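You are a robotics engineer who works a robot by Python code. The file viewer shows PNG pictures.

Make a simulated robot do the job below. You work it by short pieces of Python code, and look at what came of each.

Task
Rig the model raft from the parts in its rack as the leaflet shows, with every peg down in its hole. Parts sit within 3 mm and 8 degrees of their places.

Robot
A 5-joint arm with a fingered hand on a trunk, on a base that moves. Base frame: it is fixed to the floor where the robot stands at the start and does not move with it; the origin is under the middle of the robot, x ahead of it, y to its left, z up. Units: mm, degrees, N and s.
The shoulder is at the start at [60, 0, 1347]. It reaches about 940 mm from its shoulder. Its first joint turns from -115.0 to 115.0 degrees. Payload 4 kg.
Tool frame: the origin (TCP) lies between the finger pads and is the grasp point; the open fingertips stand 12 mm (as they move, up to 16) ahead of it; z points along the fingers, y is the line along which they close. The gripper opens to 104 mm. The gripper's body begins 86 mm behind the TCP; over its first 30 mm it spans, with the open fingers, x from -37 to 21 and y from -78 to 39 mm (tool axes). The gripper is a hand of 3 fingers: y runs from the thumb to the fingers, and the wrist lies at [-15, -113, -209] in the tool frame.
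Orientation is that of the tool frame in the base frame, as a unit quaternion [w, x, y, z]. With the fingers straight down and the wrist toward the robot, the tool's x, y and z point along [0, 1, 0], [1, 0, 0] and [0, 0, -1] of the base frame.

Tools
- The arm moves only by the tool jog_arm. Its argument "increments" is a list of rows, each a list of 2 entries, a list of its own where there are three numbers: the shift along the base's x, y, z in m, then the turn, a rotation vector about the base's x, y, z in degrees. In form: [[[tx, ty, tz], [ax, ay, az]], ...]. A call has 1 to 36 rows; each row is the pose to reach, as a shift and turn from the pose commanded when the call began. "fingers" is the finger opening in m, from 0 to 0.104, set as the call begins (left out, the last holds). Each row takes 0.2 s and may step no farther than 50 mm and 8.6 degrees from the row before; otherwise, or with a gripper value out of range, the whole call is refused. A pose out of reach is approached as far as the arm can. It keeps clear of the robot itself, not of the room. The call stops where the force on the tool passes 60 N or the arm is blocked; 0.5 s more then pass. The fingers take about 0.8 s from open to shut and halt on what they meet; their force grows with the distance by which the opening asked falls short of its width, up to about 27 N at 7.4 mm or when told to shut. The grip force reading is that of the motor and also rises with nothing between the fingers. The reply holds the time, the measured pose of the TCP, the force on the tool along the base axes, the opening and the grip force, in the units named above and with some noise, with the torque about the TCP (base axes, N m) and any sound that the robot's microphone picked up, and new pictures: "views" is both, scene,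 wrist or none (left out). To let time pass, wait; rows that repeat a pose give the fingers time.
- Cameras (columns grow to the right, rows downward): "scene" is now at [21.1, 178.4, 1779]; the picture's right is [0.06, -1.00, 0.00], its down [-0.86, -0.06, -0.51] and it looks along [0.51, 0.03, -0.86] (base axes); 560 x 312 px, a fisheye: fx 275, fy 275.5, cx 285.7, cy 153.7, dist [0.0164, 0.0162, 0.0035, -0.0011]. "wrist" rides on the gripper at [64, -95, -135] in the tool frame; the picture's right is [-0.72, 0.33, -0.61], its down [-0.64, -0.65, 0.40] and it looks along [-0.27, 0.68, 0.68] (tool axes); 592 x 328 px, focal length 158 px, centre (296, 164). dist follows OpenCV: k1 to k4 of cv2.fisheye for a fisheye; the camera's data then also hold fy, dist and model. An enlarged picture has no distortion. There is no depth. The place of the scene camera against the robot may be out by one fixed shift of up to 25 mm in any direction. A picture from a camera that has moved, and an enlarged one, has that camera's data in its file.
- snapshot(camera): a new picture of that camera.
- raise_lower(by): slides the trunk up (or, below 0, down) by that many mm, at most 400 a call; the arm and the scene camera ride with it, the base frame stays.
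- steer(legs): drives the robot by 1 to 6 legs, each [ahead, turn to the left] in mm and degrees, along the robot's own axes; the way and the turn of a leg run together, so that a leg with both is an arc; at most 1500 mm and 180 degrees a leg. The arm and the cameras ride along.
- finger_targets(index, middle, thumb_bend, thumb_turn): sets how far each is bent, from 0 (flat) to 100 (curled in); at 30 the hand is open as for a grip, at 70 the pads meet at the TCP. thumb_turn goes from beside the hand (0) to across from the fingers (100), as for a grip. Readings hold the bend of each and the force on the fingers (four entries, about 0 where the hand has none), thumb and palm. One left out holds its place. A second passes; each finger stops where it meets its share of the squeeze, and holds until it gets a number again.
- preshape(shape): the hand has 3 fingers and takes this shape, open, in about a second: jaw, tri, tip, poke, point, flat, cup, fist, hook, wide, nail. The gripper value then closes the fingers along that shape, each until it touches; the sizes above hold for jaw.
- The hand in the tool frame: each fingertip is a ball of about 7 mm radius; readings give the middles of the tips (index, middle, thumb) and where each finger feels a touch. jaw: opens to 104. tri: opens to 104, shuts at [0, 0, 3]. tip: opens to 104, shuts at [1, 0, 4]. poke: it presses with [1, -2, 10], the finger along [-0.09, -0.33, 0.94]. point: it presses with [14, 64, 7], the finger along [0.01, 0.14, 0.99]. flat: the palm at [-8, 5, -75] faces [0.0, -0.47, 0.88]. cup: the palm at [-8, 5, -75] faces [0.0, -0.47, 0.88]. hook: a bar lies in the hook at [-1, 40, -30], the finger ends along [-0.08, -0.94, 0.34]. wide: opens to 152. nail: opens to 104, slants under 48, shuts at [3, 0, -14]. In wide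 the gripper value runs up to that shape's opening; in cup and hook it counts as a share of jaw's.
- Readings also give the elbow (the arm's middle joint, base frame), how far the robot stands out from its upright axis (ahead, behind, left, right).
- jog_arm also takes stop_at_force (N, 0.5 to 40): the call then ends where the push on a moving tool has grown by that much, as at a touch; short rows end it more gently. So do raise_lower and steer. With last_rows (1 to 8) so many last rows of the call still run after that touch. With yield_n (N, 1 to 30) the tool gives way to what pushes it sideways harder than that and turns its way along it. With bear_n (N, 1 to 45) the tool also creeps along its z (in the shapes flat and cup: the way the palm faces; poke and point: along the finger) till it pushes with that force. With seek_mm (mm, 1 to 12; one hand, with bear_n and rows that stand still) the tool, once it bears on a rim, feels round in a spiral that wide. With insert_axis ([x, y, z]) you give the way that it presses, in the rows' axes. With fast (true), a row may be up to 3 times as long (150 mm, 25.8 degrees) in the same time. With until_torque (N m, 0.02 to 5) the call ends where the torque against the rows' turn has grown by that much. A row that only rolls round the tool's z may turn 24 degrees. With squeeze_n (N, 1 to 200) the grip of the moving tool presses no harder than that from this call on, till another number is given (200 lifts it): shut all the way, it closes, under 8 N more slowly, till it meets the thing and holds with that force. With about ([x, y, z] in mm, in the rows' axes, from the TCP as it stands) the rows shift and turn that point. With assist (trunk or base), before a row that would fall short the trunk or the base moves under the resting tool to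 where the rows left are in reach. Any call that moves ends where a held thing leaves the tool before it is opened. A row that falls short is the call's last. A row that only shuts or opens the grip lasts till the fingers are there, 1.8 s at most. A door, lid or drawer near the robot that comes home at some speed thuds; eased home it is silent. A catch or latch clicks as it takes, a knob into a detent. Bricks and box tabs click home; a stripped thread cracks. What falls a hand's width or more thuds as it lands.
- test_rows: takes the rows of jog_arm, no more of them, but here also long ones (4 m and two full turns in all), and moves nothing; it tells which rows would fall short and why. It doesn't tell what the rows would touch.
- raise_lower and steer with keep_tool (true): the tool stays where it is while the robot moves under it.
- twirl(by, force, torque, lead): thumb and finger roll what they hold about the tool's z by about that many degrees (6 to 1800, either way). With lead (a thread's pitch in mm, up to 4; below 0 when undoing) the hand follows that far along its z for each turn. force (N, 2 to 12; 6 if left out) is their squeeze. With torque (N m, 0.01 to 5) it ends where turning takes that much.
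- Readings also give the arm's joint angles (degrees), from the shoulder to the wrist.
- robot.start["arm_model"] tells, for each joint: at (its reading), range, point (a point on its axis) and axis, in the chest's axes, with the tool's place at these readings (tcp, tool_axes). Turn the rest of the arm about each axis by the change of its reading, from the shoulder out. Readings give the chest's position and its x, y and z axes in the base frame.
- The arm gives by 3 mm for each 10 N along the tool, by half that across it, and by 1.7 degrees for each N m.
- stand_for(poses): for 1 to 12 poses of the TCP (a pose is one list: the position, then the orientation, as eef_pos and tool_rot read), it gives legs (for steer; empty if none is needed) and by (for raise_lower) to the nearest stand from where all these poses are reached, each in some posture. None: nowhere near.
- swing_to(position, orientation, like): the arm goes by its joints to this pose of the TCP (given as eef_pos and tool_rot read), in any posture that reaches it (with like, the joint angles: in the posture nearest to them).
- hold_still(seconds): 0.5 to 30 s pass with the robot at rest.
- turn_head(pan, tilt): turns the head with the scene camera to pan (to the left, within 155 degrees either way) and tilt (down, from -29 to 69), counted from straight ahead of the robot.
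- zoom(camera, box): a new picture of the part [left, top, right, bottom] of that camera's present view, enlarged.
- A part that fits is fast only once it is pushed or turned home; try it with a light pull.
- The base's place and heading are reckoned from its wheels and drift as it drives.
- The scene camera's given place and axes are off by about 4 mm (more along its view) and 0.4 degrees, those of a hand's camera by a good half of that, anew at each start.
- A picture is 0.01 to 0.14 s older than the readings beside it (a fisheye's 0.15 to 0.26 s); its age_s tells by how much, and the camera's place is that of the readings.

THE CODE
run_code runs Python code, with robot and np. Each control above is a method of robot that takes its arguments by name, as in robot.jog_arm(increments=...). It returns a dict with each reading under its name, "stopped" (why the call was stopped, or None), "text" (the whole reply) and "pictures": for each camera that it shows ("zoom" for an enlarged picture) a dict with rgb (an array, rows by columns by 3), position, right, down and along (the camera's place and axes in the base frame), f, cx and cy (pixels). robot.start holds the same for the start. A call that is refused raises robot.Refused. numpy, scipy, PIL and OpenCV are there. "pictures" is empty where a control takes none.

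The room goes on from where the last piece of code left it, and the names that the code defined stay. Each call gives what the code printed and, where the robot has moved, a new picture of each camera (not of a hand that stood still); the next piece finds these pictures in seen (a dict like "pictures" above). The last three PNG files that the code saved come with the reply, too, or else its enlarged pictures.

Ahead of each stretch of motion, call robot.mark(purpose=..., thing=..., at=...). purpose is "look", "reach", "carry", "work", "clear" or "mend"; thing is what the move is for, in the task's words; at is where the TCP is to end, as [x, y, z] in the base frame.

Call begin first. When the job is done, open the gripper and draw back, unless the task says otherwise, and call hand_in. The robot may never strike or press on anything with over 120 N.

Request:
begin()

```text
The code runs in /workdir/runs/start0.
time: 0.0
eef_pos: [367.0, 246.4, 1021.4]
tool_rot: [0.095, 0.45, 0.858, 0.228]
contact_force: [0.4, 0.5, -0.6]
ft_torque: [0.03, 0.0, -0.01]
opening: 103.7
grasp_force: 0.1
shape: jaw
bend: [30.0, 30.0, 30.0, 97.0]
finger forces: [0.0, 0.0, 0.0, 0.0, 0.1, 0.0]
fingertips: [[5.9, 57.8, 3.3], [-11.1, 58.7, 4.0], [0.1, -58.9, 2.0]]
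joint angles: [-36.4, 59.6, 0.0, 145.7, 0.0, -90.9, 2.6]
elbow: [311.1, 187.0, 1484.9]
trunk travel left (down, up): [-860.0, 130.0]
robot x, y, heading: [1.6, -3.5, -0.1]
stands out: [430.0, 286.0, 326.0, 326.0]
chest position: [1.9, 0.7, 1346.8]
chest axes: [[1.0, 0.0, 0.0], [0.0, 1.0, -0.0002], [0.0, 0.0002, 1.0]]
head pan, tilt: [3.7, 59.0]
at 0 s; pictures: scene, wrist
```

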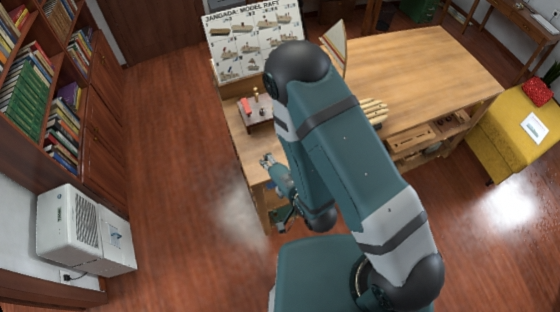

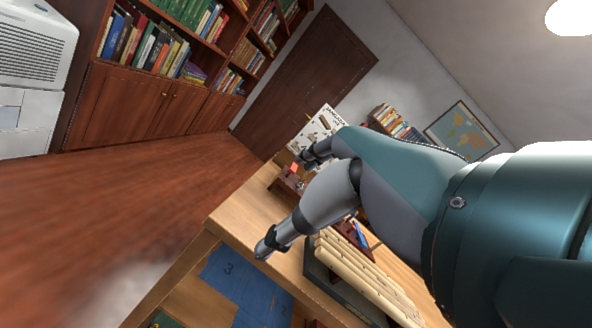

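```python
from PIL import Image
print(robot.start.keys())
print(robot.start["arm_model"])
def save(p,name,scale=1):
    im=Image.fromarray(np.asarray(p['rgb']).astype(np.uint8))
    if scale!=1: im=im.resize((int(im.width*scale),int(im.height*scale)),Image.LANCZOS)
    im.save(name)
r=robot.zoom(camera='scene',box=[195,0,315,90]); z1=r['pictures']['zoom']; save(z1,'a.png')
print({k:v for k,v in z1.items() if k!='rgb'}, z1['rgb'].shape)
r=robot.zoom(camera='scene',box=[215,70,305,150]); z2=r['pictures']['zoom']; save(z2,'b.png')
r=robot.zoom(camera='scene',box=[300,10,420,150]); z3=r['pictures']['zoom']; save(z3,'c.png')
print(r['text'])
```

```text
dict_keys(['stopped', 'text', 'time', 'eef_pos', 'tool_rot', 'contact_force', 'ft_torque', 'opening', 'grasp_force', 'shape', 'bend', 'finger forces', 'fingertips', 'joint angles', 'elbow', 'trunk travel left (down, up)', 'robot x, y, heading', 'stands out', 'chest position', 'chest axes', 'head pan, tilt', 'pictures', 'arm_model'])
{'at': [-36.35, 59.56, 0.0, 145.74, 0.0, -90.88, 2.61], 'range': [[-112.0, 112.0], [-18.0, 155.0], [0.0, 0.0], [2.0, 147.0], [0.0, 0.0], [-115.0, 115.0], [-172.0, 172.0]], 'point': [[60.0, -0.2, -99.9], [60.0, -0.2, 0.1], [130.7, 51.8, 51.7], [310.9, 184.4, 139.8], [299.0, 175.7, 21.3], [216.0, 114.7, -196.8], [267.4, 152.5, -225.7]], 'axis': [[0.0, 0.0002, -1.0], [-0.5928, 0.8054, 0.0001], [0.0, 0.0, 0.0], [-0.5928, 0.8054, 0.0001], [0.0, 0.0, 0.0], [-0.5928, 0.8054, 0.0001], [0.7334, 0.5398, -0.4132]], 'slides': [False, False, False, False, False, False, False], 'tcp': [367.3, 246.7, -325.5], 'tool_axes': [[-0.577, 0.8157, 0.0415], [0.7284, 0.491, 0.4778], [0.3694, 0.306, -0.8775]]}
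{'position': array([  21.1,  178.4, 1779. ]), 'right': array([ 6.470e-02, -9.979e-01,  2.000e-04]), 'down': array([-0.8555, -0.0555, -0.5148]), 'along': array([ 0.5137,  0.0332, -0.8573]), 'f': 1122.2, 'cx': 426.6, 'cy': 773.2, 'age_s': 0.206} (560, 560, 3)
3.35 times; it has an f, cx and cy of its own
at 0 s; pictures: a.png, b.png, c.png
```

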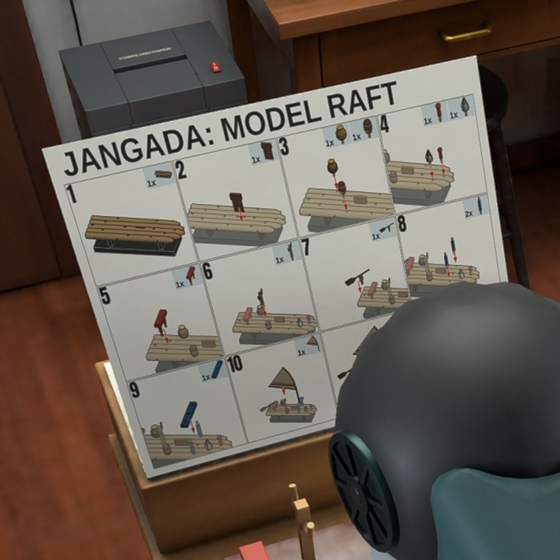

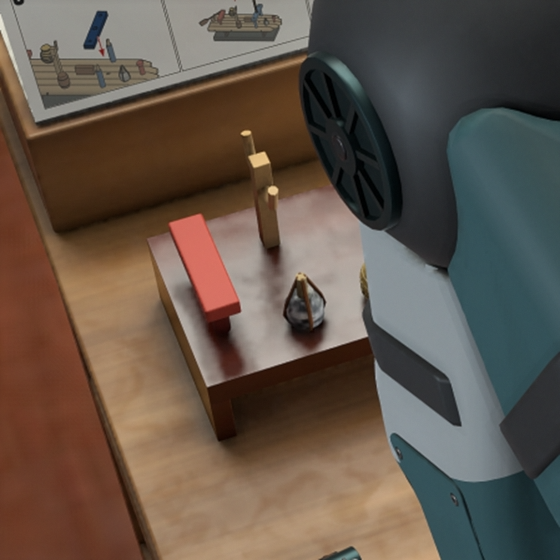

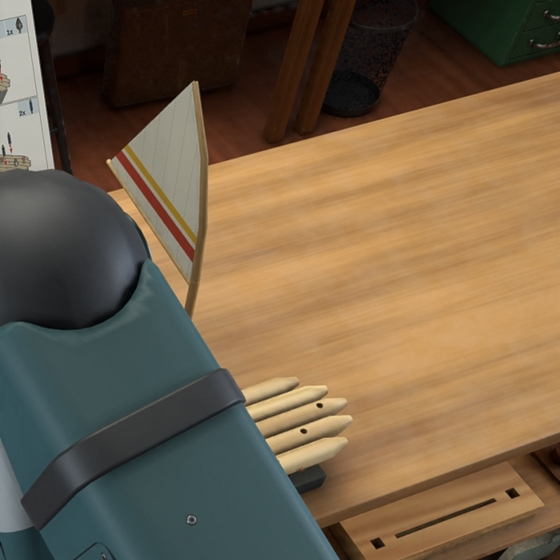

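```python
r=robot.zoom(camera='scene',box=[205,8,260,55]); save(r['pictures']['zoom'],'a.png',1.6)
r=robot.zoom(camera='scene',box=[250,2,305,52]); save(r['pictures']['zoom'],'b.png',1.6)
r=robot.zoom(camera='wrist',box=[250,90,440,328]); save(r['pictures']['zoom'],'c.png',1.5)
```

```text
at 0 s; pictures: a.png, b.png, c.png
```

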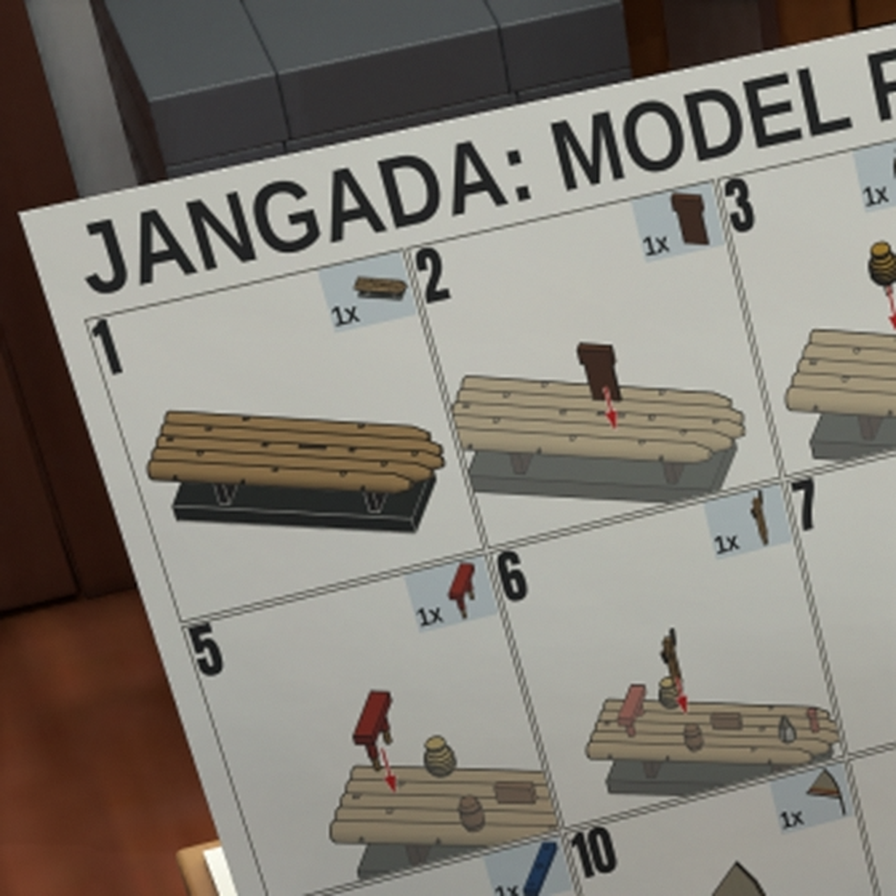

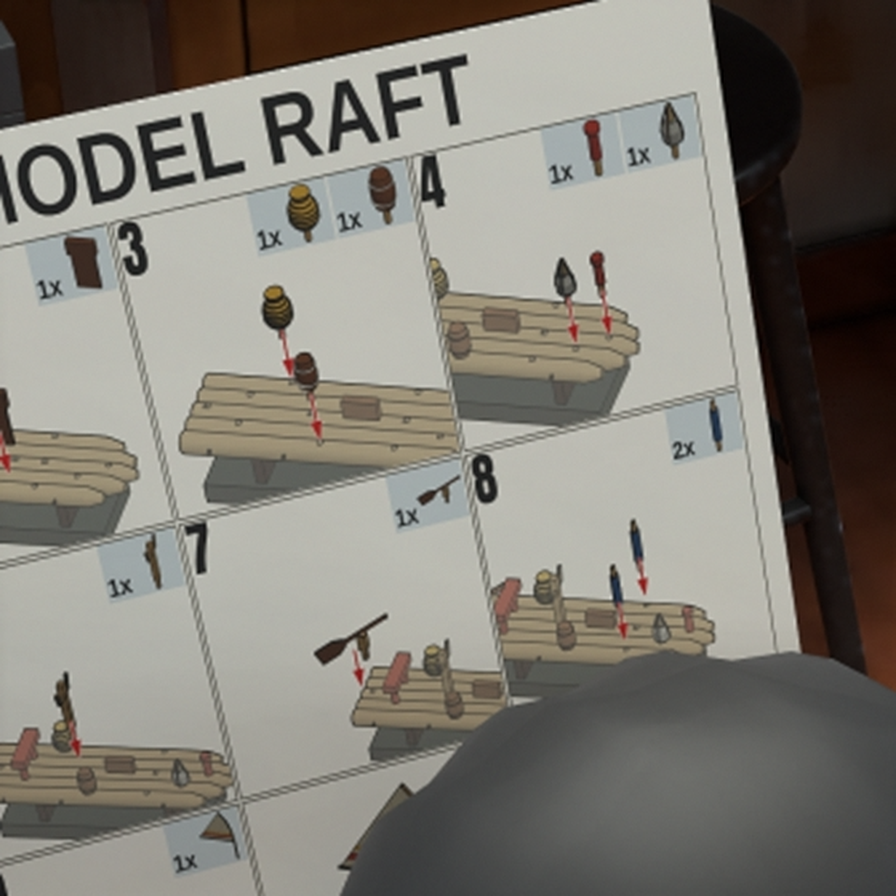

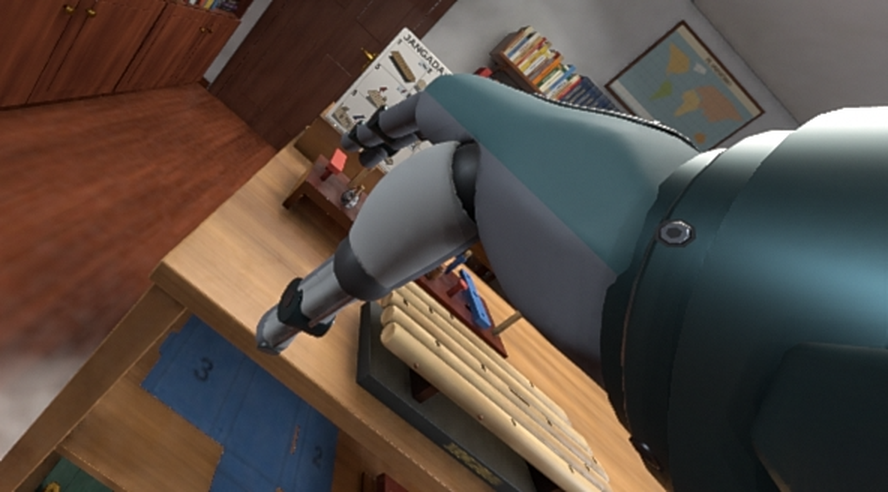

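```python
import cv2
from scipy.spatial.transform import Rotation as Rot
from scipy.optimize import least_squares
np.set_printoptions(precision=2,suppress=True,linewidth=160)
S0=robot.start['pictures']['scene']; W0=robot.start['pictures']['wrist']
print({k:v for k,v in S0.items() if k!='rgb'}); print({k:v for k,v in W0.items() if k!='rgb'})
def ray(p,u,v):
    if 'dist' in p and p.get('dist') is not None:
        K=np.array([[p['f'],0,p['cx']],[0,p.get('fy',p['f']),p['cy']],[0,0,1.]])
        x,y=cv2.fisheye.undistortPoints(np.array([[[u,v]]],float),K,np.array(p['dist'],float))[0,0]
    else: x=(u-p['cx'])/p['f']; y=(v-p['cy'])/p['f']
    d=np.array(p['right'])*x+np.array(p['down'])*y+np.array(p['along'])
    return np.array(p['position'],float),d/np.linalg.norm(d)
def proj(p,X):
    X=np.atleast_2d(np.array(X,float))-np.array(p['position'])
    c=np.c_[X@np.array(p['right']),X@np.array(p['down']),X@np.array(p['along'])]
    x=c[:,:2]/c[:,2:]
    if 'dist' in p and p.get('dist') is not None:
        K=np.array([[p['f'],0,p['cx']],[0,p.get('fy',p['f']),p['cy']],[0,0,1.]])
        return cv2.fisheye.distortPoints(x[None].copy(),K,np.array(p['dist'],float))[0]
    return x*p['f']+[p['cx'],p['cy']]
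def onz(p,u,v,z):
    o,d=ray(p,u,v); return o+d*(z-o[2])/d[2]
def tri(*obs):
    A=np.zeros((3,3));b=np.zeros(3);R=[]
    for p,u,v in obs:
        o,d=ray(p,u,v);M=np.eye(3)-np.outer(d,d);A+=M;b+=M@o;R.append((o,M))
    X=np.linalg.solve(A,b)
    return X,np.array([np.linalg.norm(M@(X-o)) for o,M in R])
wz=r['pictures']['zoom']
print('table corner',tri((S0,249,186),(wz,160/1.5,265/1.5)))
print('rack corner',tri((z2,209,388),(wz,297/1.5,181/1.5)))
print('anchor',tri((z2,305,310),(wz,351/1.5,198/1.5)))
save(S0,'a.png',2.5)
```

```text
{'position': array([  21.1,  178.4, 1779. ]), 'right': array([ 0.06, -1.  ,  0.  ]), 'down': array([-0.86, -0.06, -0.51]), 'along': array([ 0.51,  0.03, -0.86]), 'f': 275.0, 'cx': 285.7, 'cy': 153.7, 'fy': 275.5, 'dist': array([ 0.02,  0.02,  0.  , -0.  ]), 'model': 'fisheye', 'age_s': 0.206}
{'position': array([ 211.8,  211.6, 1097.8]), 'right': array([ 0.43, -0.61,  0.66]), 'down': array([ 0.04, -0.72, -0.69]), 'along': array([ 0.9 ,  0.32, -0.28]), 'f': 157.6, 'cx': 296.0, 'cy': 164.0, 'age_s': 0.017}
table corner (array([453.76, 356.04, 786.39]), array([4.95, 4.95]))
rack corner (array([689.75, 395.58, 858.19]), array([11.71, 11.71]))
anchor (array([739.59, 325.69, 893.29]), array([5.72, 5.72]))
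at 0 s; pictures: a.png
```

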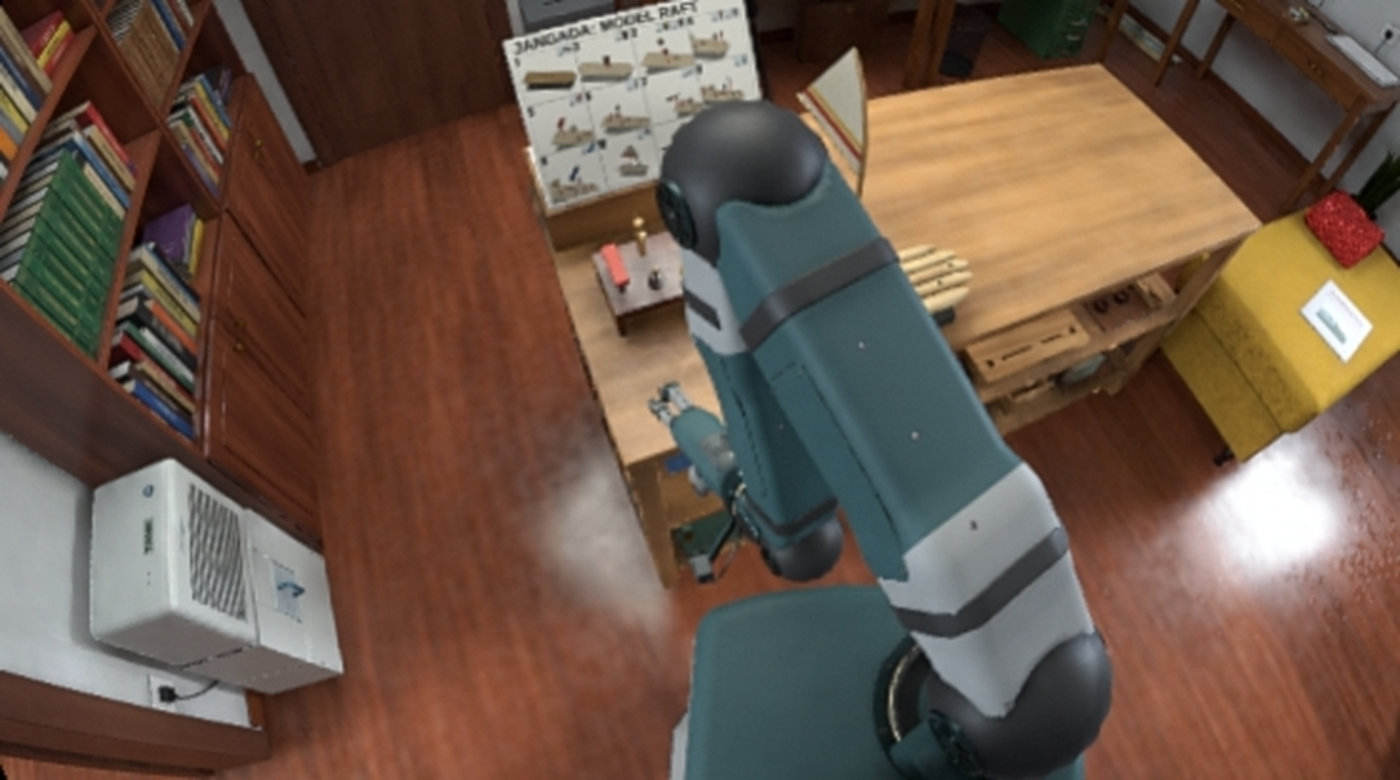

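```python
AM=robot.start['arm_model']
def q2R(q): return Rot.from_quat([q[1],q[2],q[3],q[0]]).as_matrix()
def R2q(R):
    x,y,z,w=Rot.from_matrix(R).as_quat(); return [w,x,y,z]
def FKc(q):
    R=np.eye(3);t=np.zeros(3)
    for i in [0,1,3,5,6]:
        a=np.array(AM['axis'][i]);a=a/np.linalg.norm(a);p=np.array(AM['point'][i])
        Ri=Rot.from_rotvec(a*np.radians(q[i]-AM['at'][i])).as_matrix()
        t=t+R@(p-Ri@p);R=R@Ri
    U,_,Vt=np.linalg.svd(np.array(AM['tool_axes']).T)
    return R@np.array(AM['tcp'])+t,R@(U@Vt)
def chest(st): return np.array(st['chest position']),np.array(st['chest axes']).T
def FK(q,st):
    c,C=chest(st);p,R=FKc(q);return c+C@p,C@R
ST=robot.start
print(FK(ST['joint angles'],ST),q2R(ST['tool_rot']))
def show(r):
    print('t',r['time'],'stopped',r['stopped'],'pos',r['eef_pos'],'F',r['contact_force'],'T',r['ft_torque'],'open',r['opening'],'grip',r['grasp_force'],'q',r['joint angles'])
p0,R0=FK(ST['joint angles'],ST)
rows=[]
n=9
for k in range(1,n+1):
    s=k/n; s=s*s*(3-2*s)
    q=list(ST['joint angles']);q[0]+=-36*s
    p,R=FK(q,ST); rows.append([list((p-p0)/1000),list(Rot.from_matrix(R@R0.T).as_rotvec(degrees=True))])
robot.mark(purpose='look',thing='rack, raft and leaflet',at=[float(x) for x in p])
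ST=robot.jog_arm(increments=rows,views='scene');print(ST['text'])
S1=ST['pictures']['scene'];save(S1,'a.png',2.5)
```

```text
(array([ 369.1 ,  247.68, 1021.1 ]), array([[-0.58,  0.73,  0.37],
       [ 0.82,  0.49,  0.31],
       [ 0.04,  0.48, -0.88]])) [[-0.58  0.73  0.37]
 [ 0.82  0.49  0.31]
 [ 0.04  0.48 -0.88]]
time: 0.9
eef_pos: [337.3, 281.1, 1023.2]
tool_rot: [0.083, 0.401, 0.882, 0.232]
contact_force: [0.1, -0.2, -0.2]
ft_torque: [-0.02, -0.06, -0.01]
opening: 103.7
grasp_force: 0.1
shape: jaw
bend: [30.0, 30.0, 30.0, 97.0]
finger forces: [0.0, 0.0, 0.1, 0.0, 0.1, 0.0]
fingertips: [[5.9, 57.8, 3.3], [-11.1, 58.7, 4.0], [0.1, -58.9, 2.0]]
joint angles: [-42.8, 59.3, 0.0, 145.7, 0.0, -90.6, 2.5]
elbow: [286.9, 212.1, 1488.3]
out of reach, approached as far as the arm can: row 3 (row 3: the arm would meet the robot's body; short by 19.0 mm and 3.0 degrees)
joints allow a turn about the tool's z of: [0.0, 0.0]
trunk travel left (down, up): [-860.0, 130.0]
robot x, y, heading: [1.6, -3.5, -0.1]
stands out: [399.0, 286.0, 332.0, 326.0]
chest position: [0.2, 2.3, 1347.3]
chest axes: [[1.0, 0.0, 0.0004], [0.0, 1.0, -0.0007], [-0.0004, 0.0007, 1.0]]
head pan, tilt: [3.7, 59.0]
at 1 s; pictures: scene, wrist, a.png
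```

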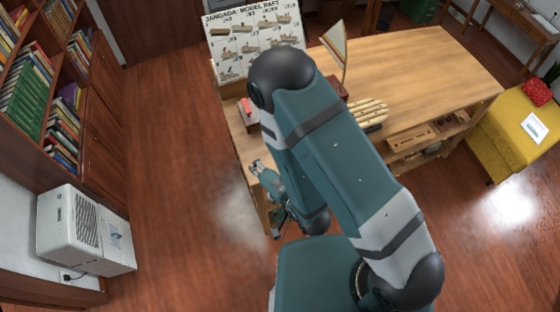

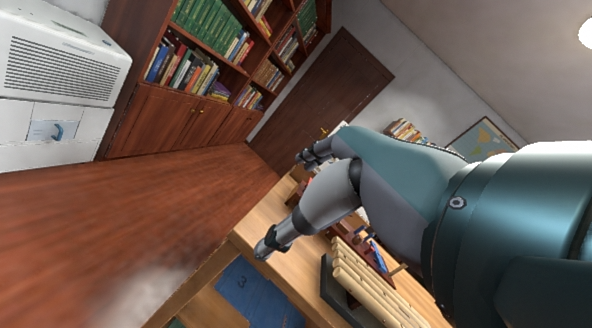

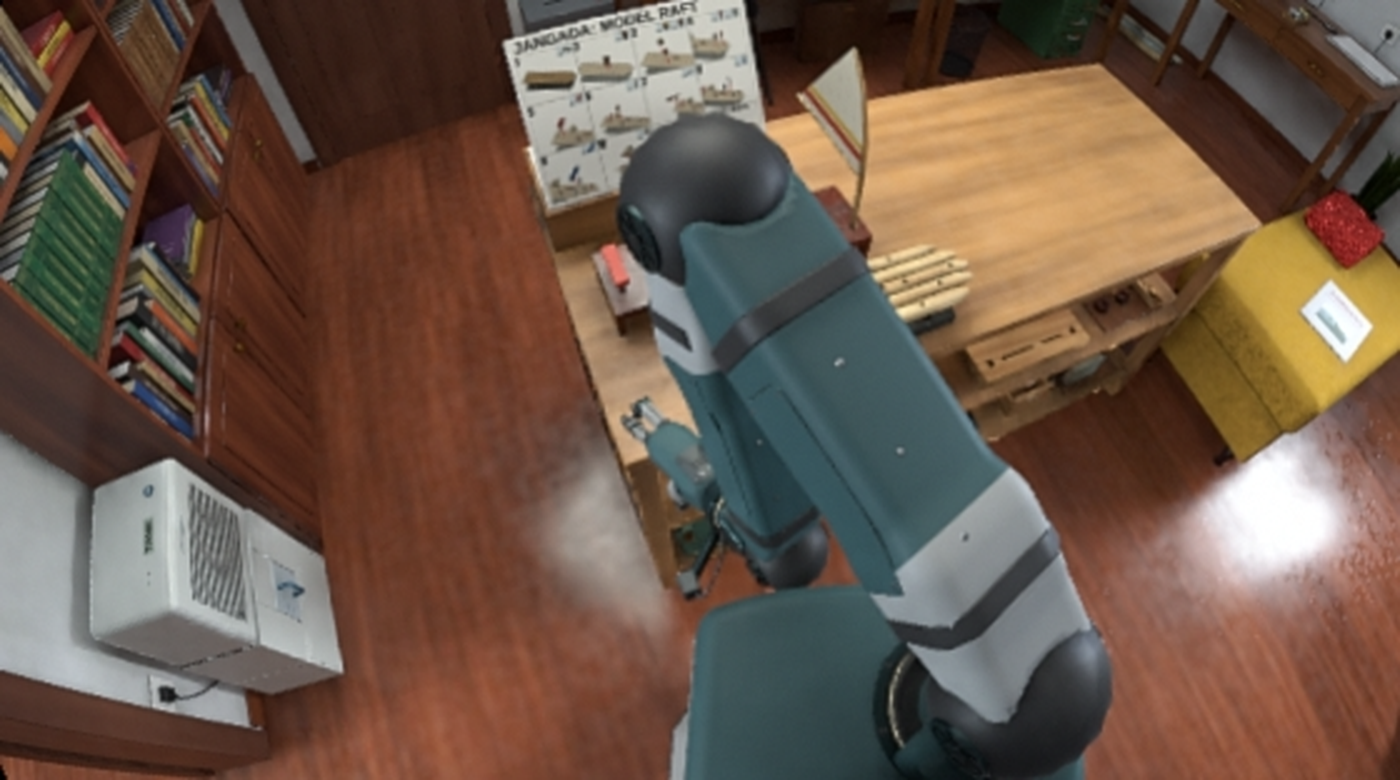

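```python
W1=seen['wrist']
r=robot.zoom(camera='wrist',box=[300,200,430,328]); WZ1=r['pictures']['zoom']; save(WZ1,'b.png',1.5)
def jrows(q0,q1,st,n,base=None):
    p0,R0=FK(q0,st) if base is None else base
    rows=[]
    for k in range(1,n+1):
        s=k/n; s=0.5*s+0.5*s*s*(3-2*s)
        q=np.array(q0)*(1-s)+np.array(q1)*s
        p,R=FK(q,st); rows.append([[float(x) for x in (p-p0)/1000],[float(x) for x in Rot.from_matrix(R@R0.T).as_rotvec(degrees=True)]])
    return rows,p
q0=ST['joint angles'];q1=list(q0);q1[0]=28
rows,p=jrows(q0,q1,ST,14)
t=robot.test_rows(increments=rows);print(t['text'],t.keys(),p)
```

```text
every row is in reach
fingertips at the last pose, as now bent (base frame): [[463.0, -193.0, 1048.0], [456.0, -208.0, 1047.0], [371.0, -146.0, 992.0]] dict_keys(['stopped', 'text', 'every row is in reach', 'fingertips at the last pose, as now bent (base frame)', 'pictures']) [ 416.87 -168.85 1022.84]
at 1 s; pictures: scene, wrist, b.png
```

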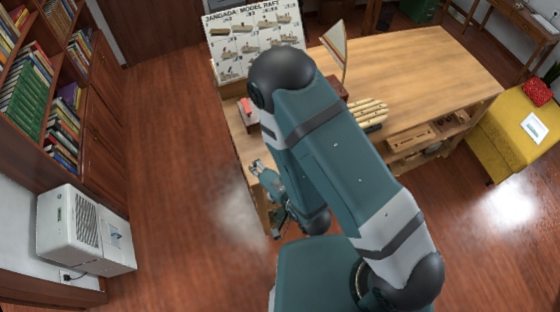

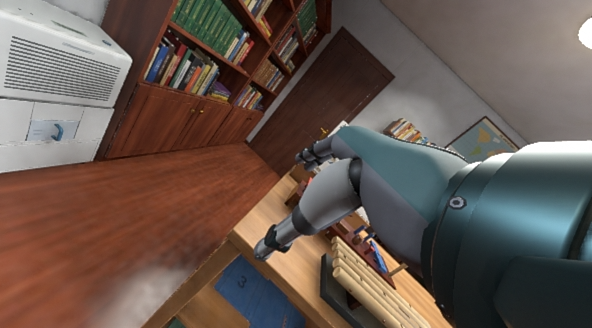

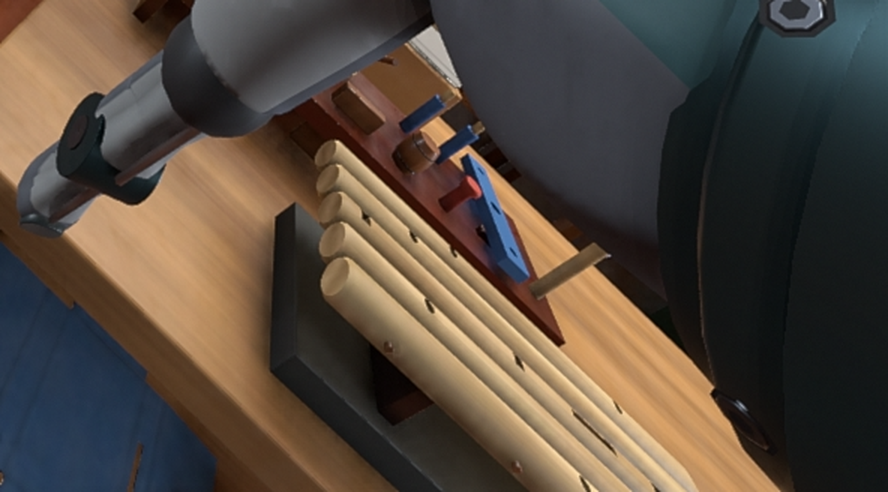

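```python
robot.mark(purpose='look',thing='rack, raft and leaflet',at=[float(x) for x in p])
ST=robot.jog_arm(increments=rows,views='both');print(ST['text'])
S2=ST['pictures']['scene'];W2=ST['pictures']['wrist'];save(S2,'a.png',2.5)
```

```text
time: 4.3
eef_pos: [415.9, -172.1, 1024.4]
tool_rot: [0.203, 0.839, 0.485, 0.142]
contact_force: [0.8, -0.4, -0.2]
ft_torque: [0.03, 0.0, 0.02]
opening: 103.7
grasp_force: 0.1
shape: jaw
bend: [30.0, 30.0, 30.0, 97.0]
finger forces: [0.0, 0.1, 0.0, 0.0, 0.0, 0.0]
fingertips: [[5.9, 57.8, 3.3], [-11.1, 58.7, 4.0], [0.1, -58.9, 2.0]]
joint angles: [28.2, 59.1, 0.0, 145.9, 0.0, -90.6, 2.7]
elbow: [336.2, -147.7, 1491.8]
joints allow a turn about the tool's z of: [0.0, 0.0]
trunk travel left (down, up): [-860.0, 130.0]
robot x, y, heading: [1.6, -3.5, -0.1]
stands out: [476.0, 286.0, 326.0, 326.0]
chest position: [0.7, 0.8, 1347.7]
chest axes: [[1.0, 0.0, -0.0001], [0.0, 1.0, -0.0001], [0.0001, 0.0001, 1.0]]
head pan, tilt: [3.7, 59.0]
at 4 s; pictures: scene, wrist, a.png
```

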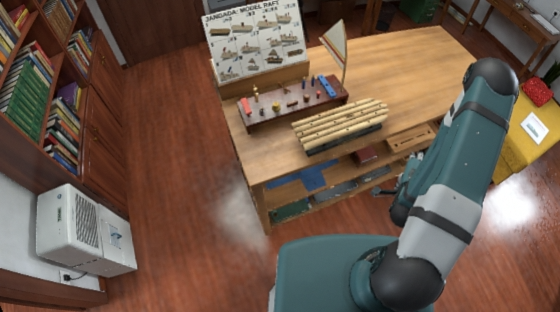

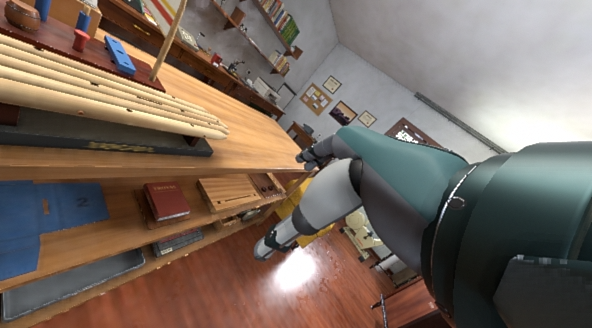

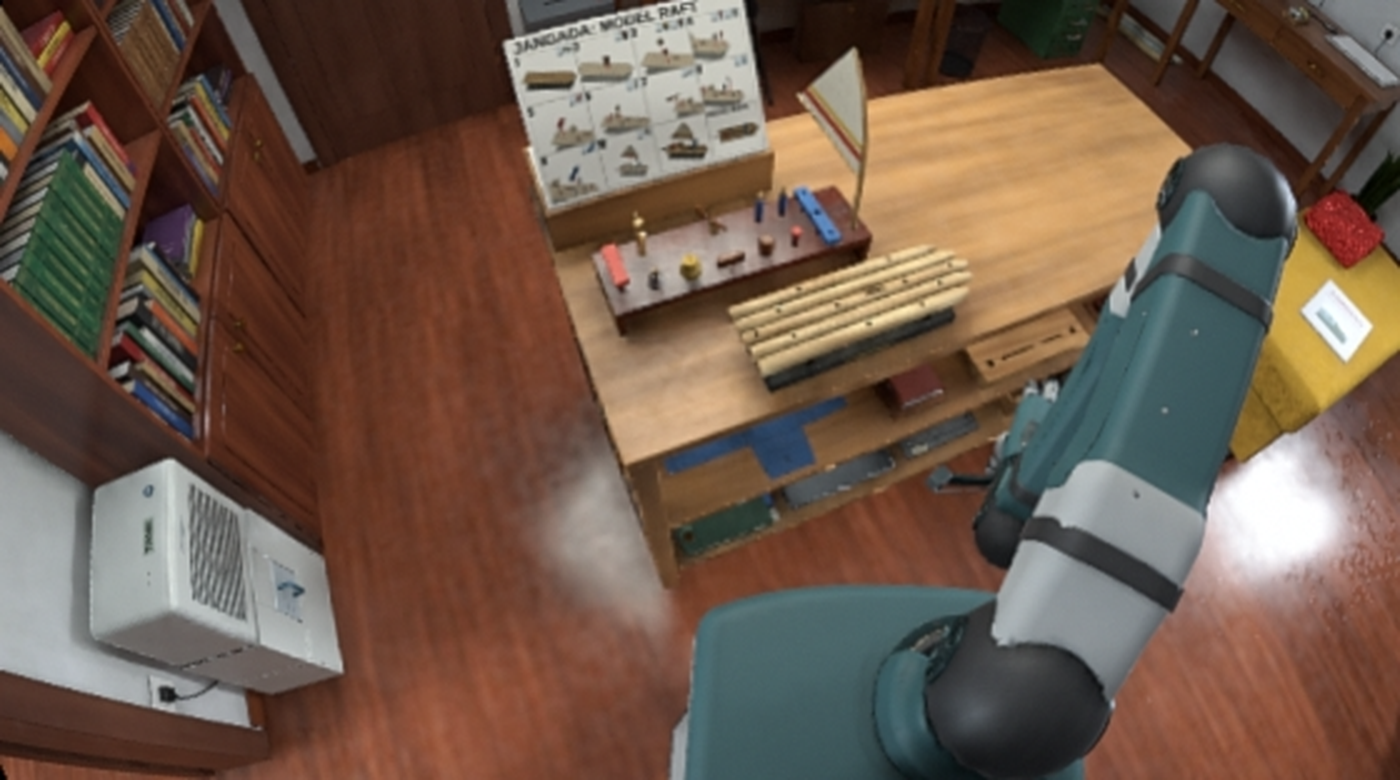

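```python
def zoom(cam,box,name=None,scale=1):
    p=robot.zoom(camera=cam,box=[int(b) for b in box])['pictures']['zoom']
    if name: save(p,name,scale)
    return p
ZA=zoom('scene',[232,72,296,136],'a.png',2)
ZB=zoom('scene',[288,56,352,120],'b.png',2)
ZC=zoom('scene',[288,75,392,179],'c.png',2)
print(ZA['f'],ZB['f'],ZC['f'])
```

```text
2089.1 2089.1 1370.1
at 4 s; pictures: a.png, b.png, c.png
```

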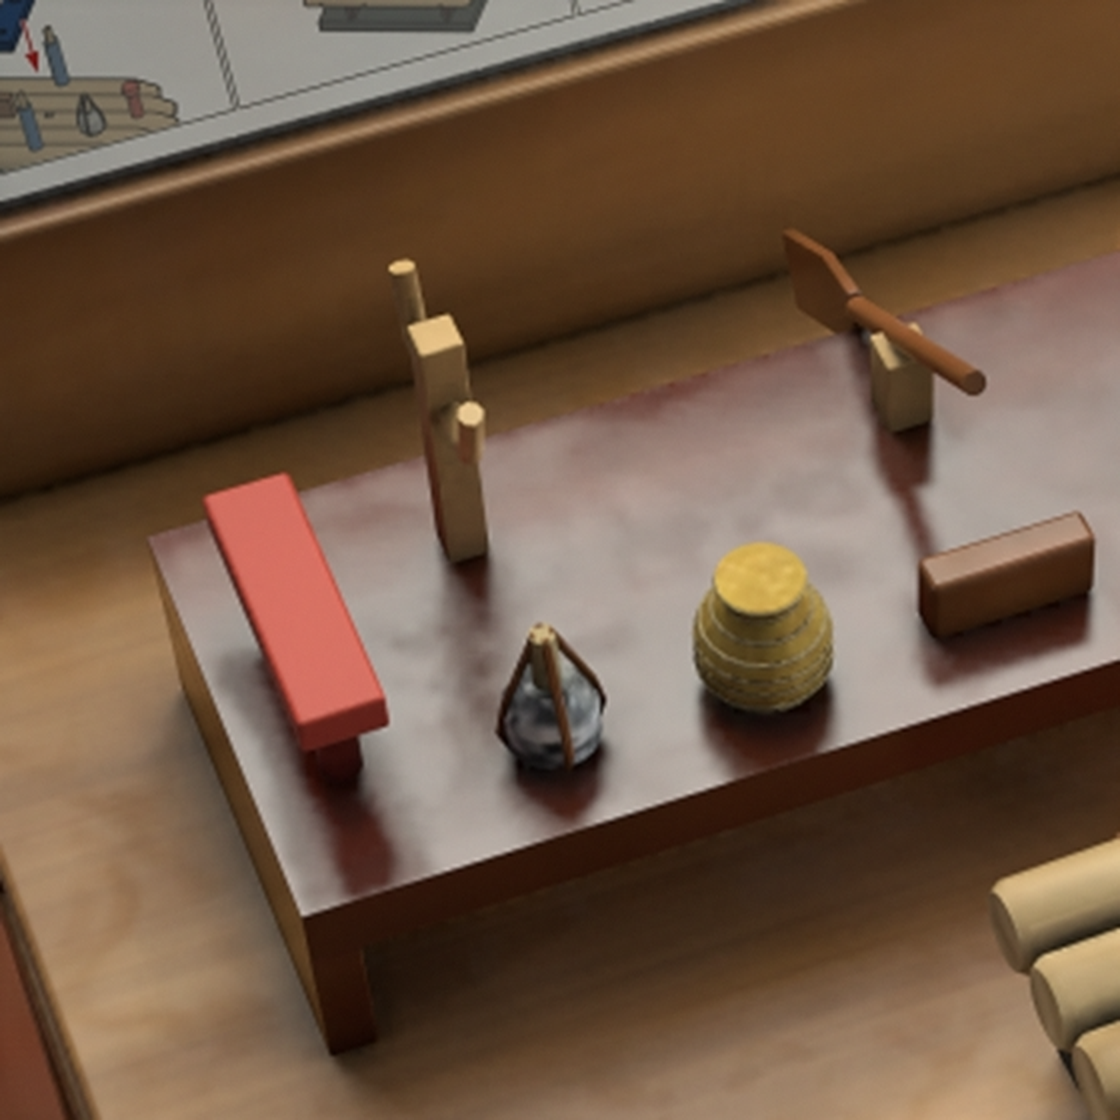

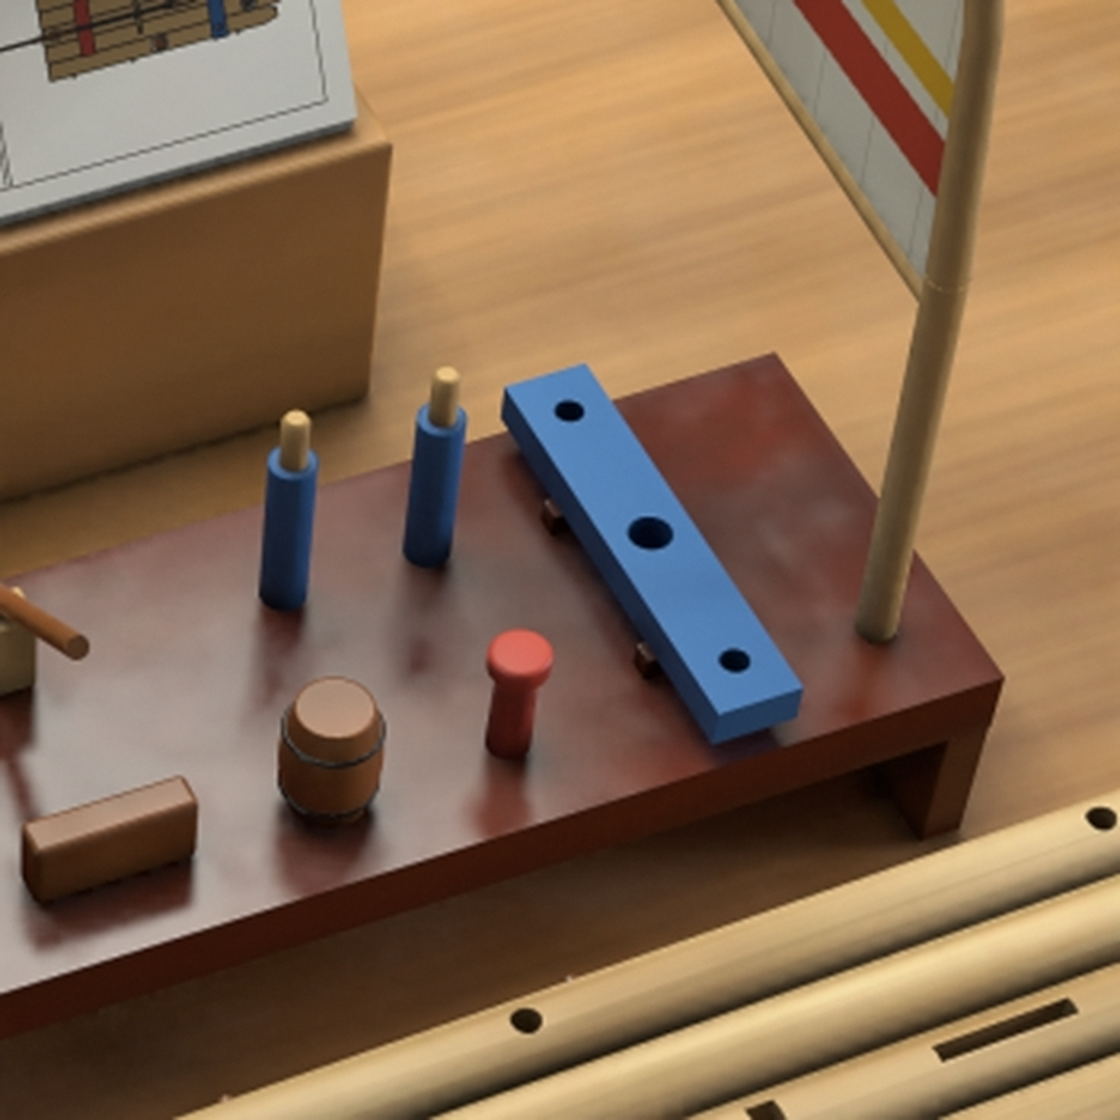

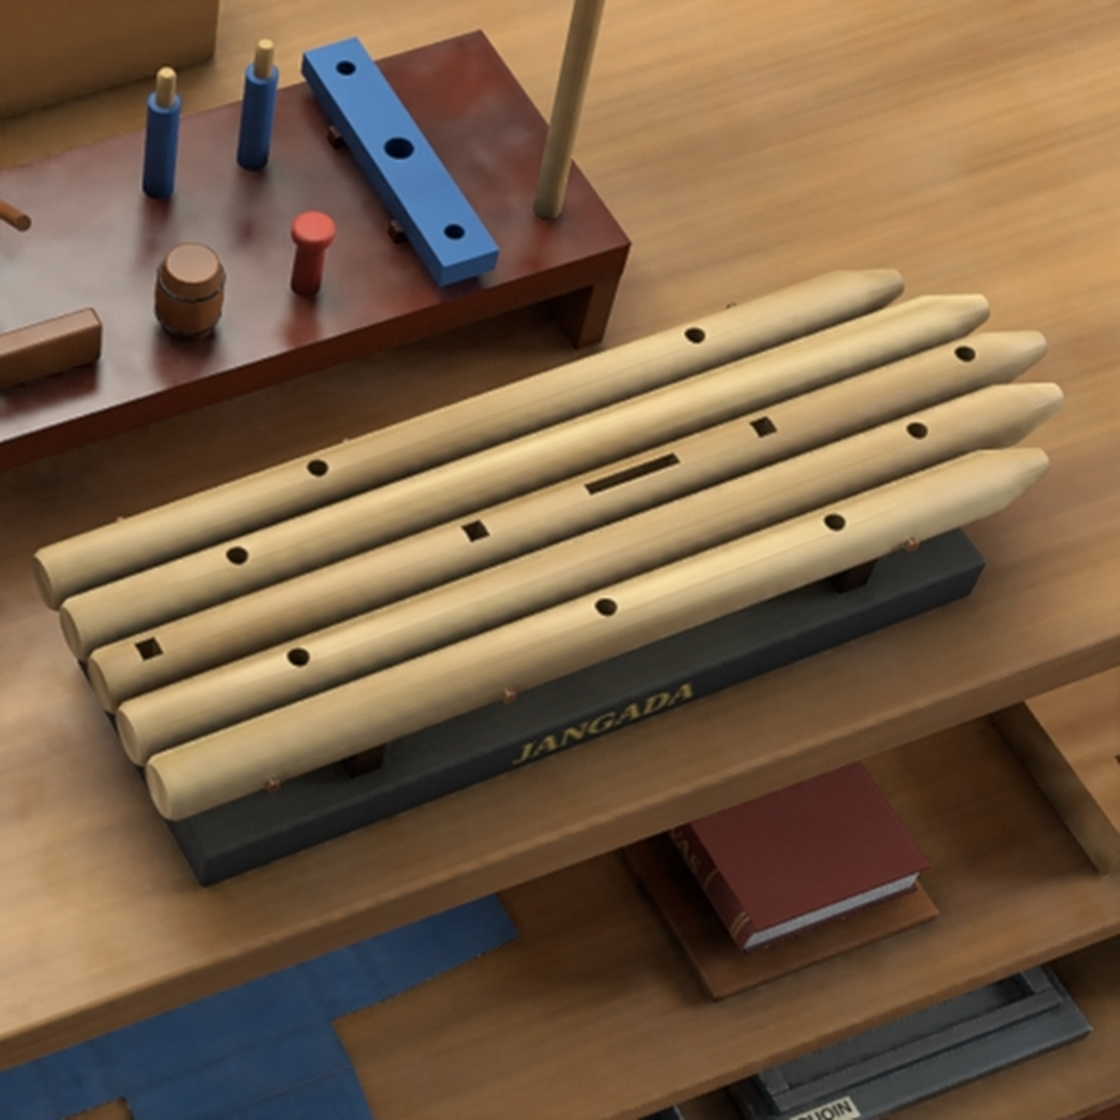

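```python
L1=zoom('scene',[262,36,308,72],'a.png',2)
L2=zoom('scene',[214,50,268,86],'b.png',2)
WZ2=zoom('wrist',[0,0,240,170],'c.png',2)
```

```text
at 4 s; pictures: a.png, b.png, c.png
```

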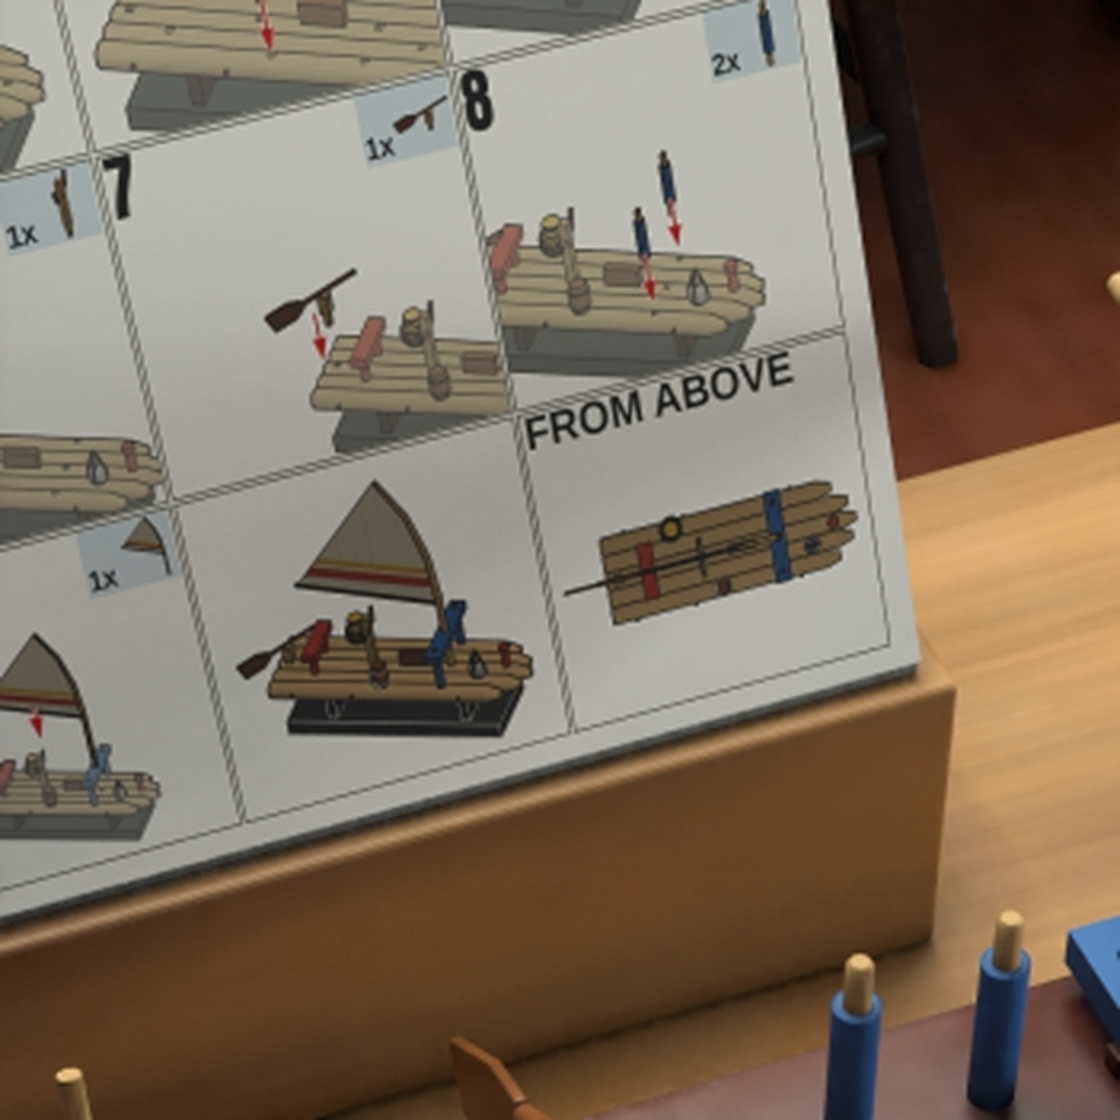

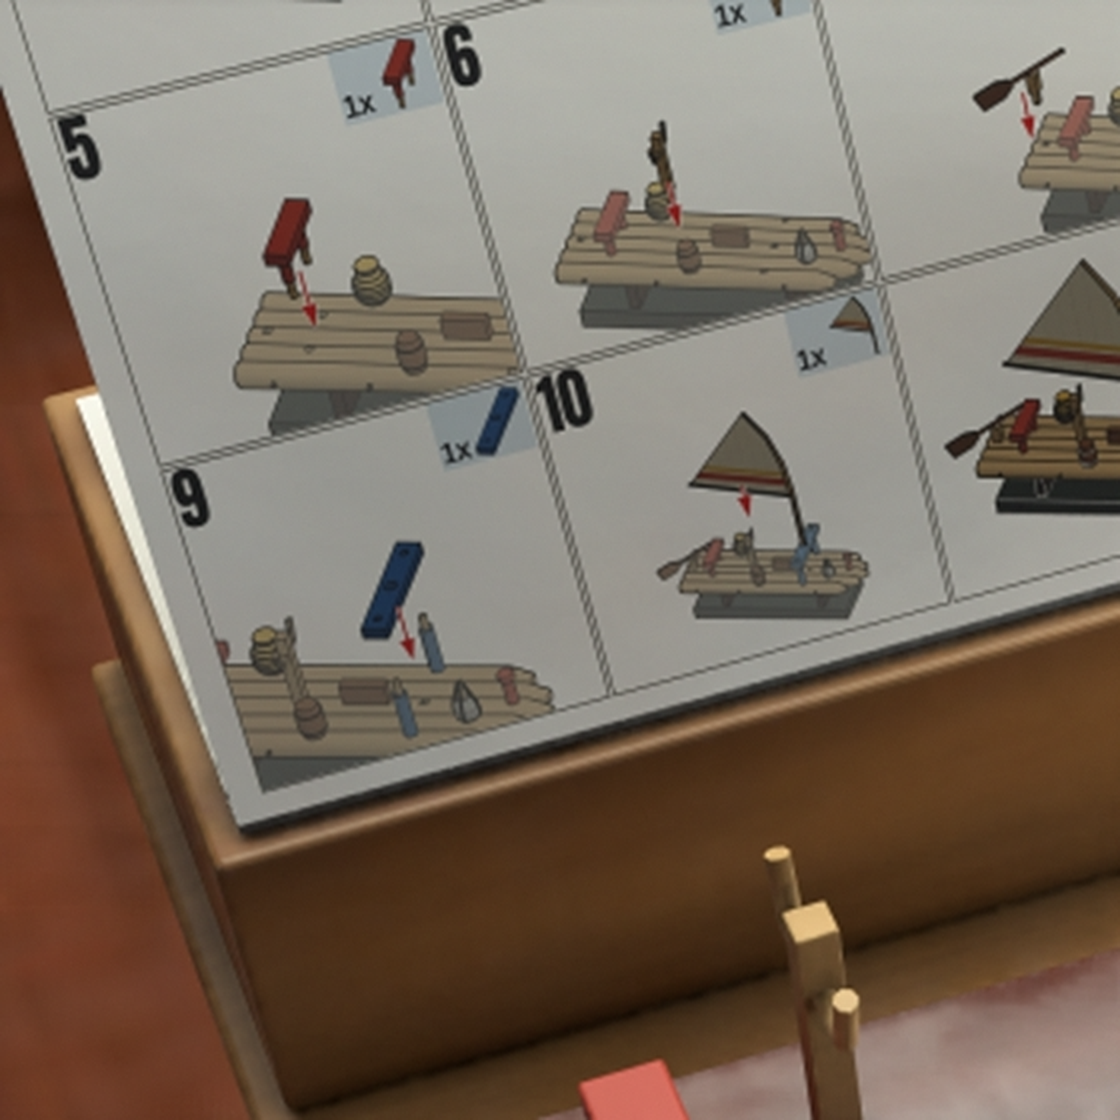

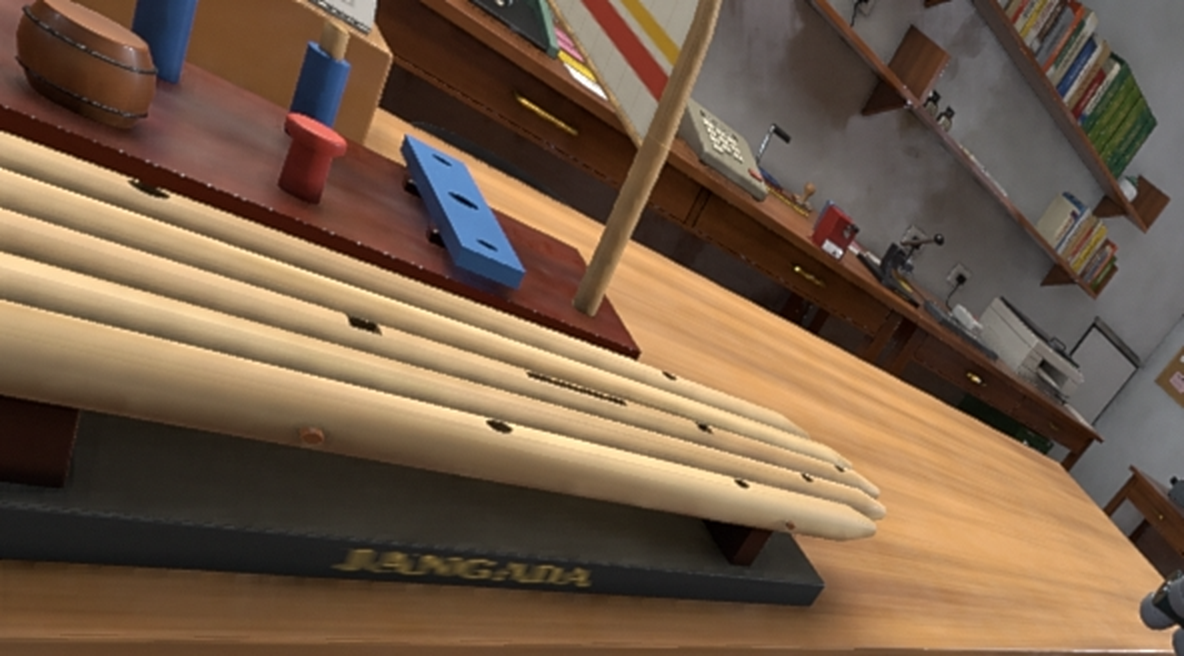

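```python
obs={}
def add(p,sc,kind,**pts):
    for k,(u,v) in pts.items(): obs.setdefault(k,[]).append((p,(u+0.5)/sc-0.5,(v+0.5)/sc-0.5,kind))
add(ZC,2,'s',h_basket=(317,467),h_postF=(695,335),h_benchF=(237,555),h_benchN=(298,656),h_oar=(148,649),h_esp=(474,530),slotL=(589,489),slotR=(677,459),h_mast=(763,427),h_boll=(965,353),h_anch=(917,430),h_barrel=(605,606),h_postN=(834,521),
  bbF=(345,67),bbM=(398,148),bbN=(454,232),rackNR=(631,243),rackFR=(481,31),baseNR=(985,565),boll_top=(313,227),rivM=(509,695),rivR=(911,544),rivL=(272,786),baseNL=(206,859))
add(WZ2,2,'w',h_basket=(149,188),h_esp=(365,324),slotL=(528,373),slotR=(627,402),h_barrel=(499,426),h_postF=(669,375),h_mast=(705,427),h_postN=(741,483),h_anch=(807,477),h_boll=(840,467),rackNR=(640,353),bbF=(442,160),bbM=(462,200),bbN=(487,244),boll_top=(317,129),rivM=(312,437),rivR=(790,526),baseNR=(823,585))
add(WZ1,1.5,'w',h_oar=(366,217),h_benchF=(414,236),h_basket=(454,251),h_benchN=(429,305),h_esp=(518,361),slotL=(574,412),slotR=(614,450),h_postF=(618,407),rackNR=(565,343),bbF=(478,173),bbM=(495,208),bbN=(511,254),rivL=(389,347),rivM=(517,467),baseNL=(295,358))
names=[k for k in obs if len(obs[k])>1]
def shifted(p,d,w=np.zeros(3)):
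    R=Rot.from_rotvec(w).as_matrix()
    return dict(p,position=np.array(p['position'])+d,right=R@p['right'],down=R@p['down'],along=R@p['along'])
def res(x):
    out=[x[:3]/15,x[3:6]/0.006]
    for i,k in enumerate(names):
        for p,u,v,kind in obs[k]:
            pp=shifted(p,x[:3],x[3:6]) if kind=='s' else p
            out.append((proj(pp,x[6+3*i:9+3*i])[0]-[u,v])/(0.7 if kind=='s' else 1.5))
    return np.concatenate(out)
x0=np.r_[np.zeros(6),np.concatenate([tri(*[o[:3] for o in obs[k]])[0] for k in names])]
sol=least_squares(res,x0,loss='soft_l1');x=sol.x
print(x[:3],np.degrees(x[3:6]),np.sqrt(np.mean(sol.fun**2)))
P={k:x[6+3*i:9+3*i] for i,k in enumerate(names)}
for k in names: print(k,P[k],len(obs[k]))
SD,SW=x[:3],x[3:6]
```

```text
[ -4.07   7.01 -16.32] [0.01 0.04 0.39] 0.3247401844392032
h_basket [716.16 100.03 906.13] 3
h_postF [795.59 -53.96 906.97] 3
h_benchF [668.69 131.01 908.12] 2
h_benchN [623.66 106.66 906.49] 2
h_oar [622.12 163.73 907.49] 2
h_esp [689.69  38.13 905.36] 3
slotL [711.94  -7.14 907.01] 3
slotR [730.71 -42.78 906.13] 3
h_mast [749.2  -78.37 906.42] 2
h_boll [ 792.38 -162.75  908.47] 2
h_anch [ 751.45 -139.54  907.08] 2
h_barrel [657.   -11.35 904.52] 2
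h_postN [ 704.08 -102.79  905.53] 2
bbF [946.27  89.09 901.51] 3
bbM [896.94  66.28 903.01] 3
bbN [850.46  42.86 902.04] 3
rackNR [869.16 -36.58 881.79] 3
baseNR [ 736.21 -184.94  841.99] 2
boll_top [834.4  103.86 917.25] 2
rivM [620.71  24.64 892.76] 3
rivR [ 705.45 -136.78  892.11] 2
rivL [572.08 114.64 894.5 ] 2
baseNL [571.62 135.09 839.07] 2
at 4 s; pictures: none, as the robot has not moved
```

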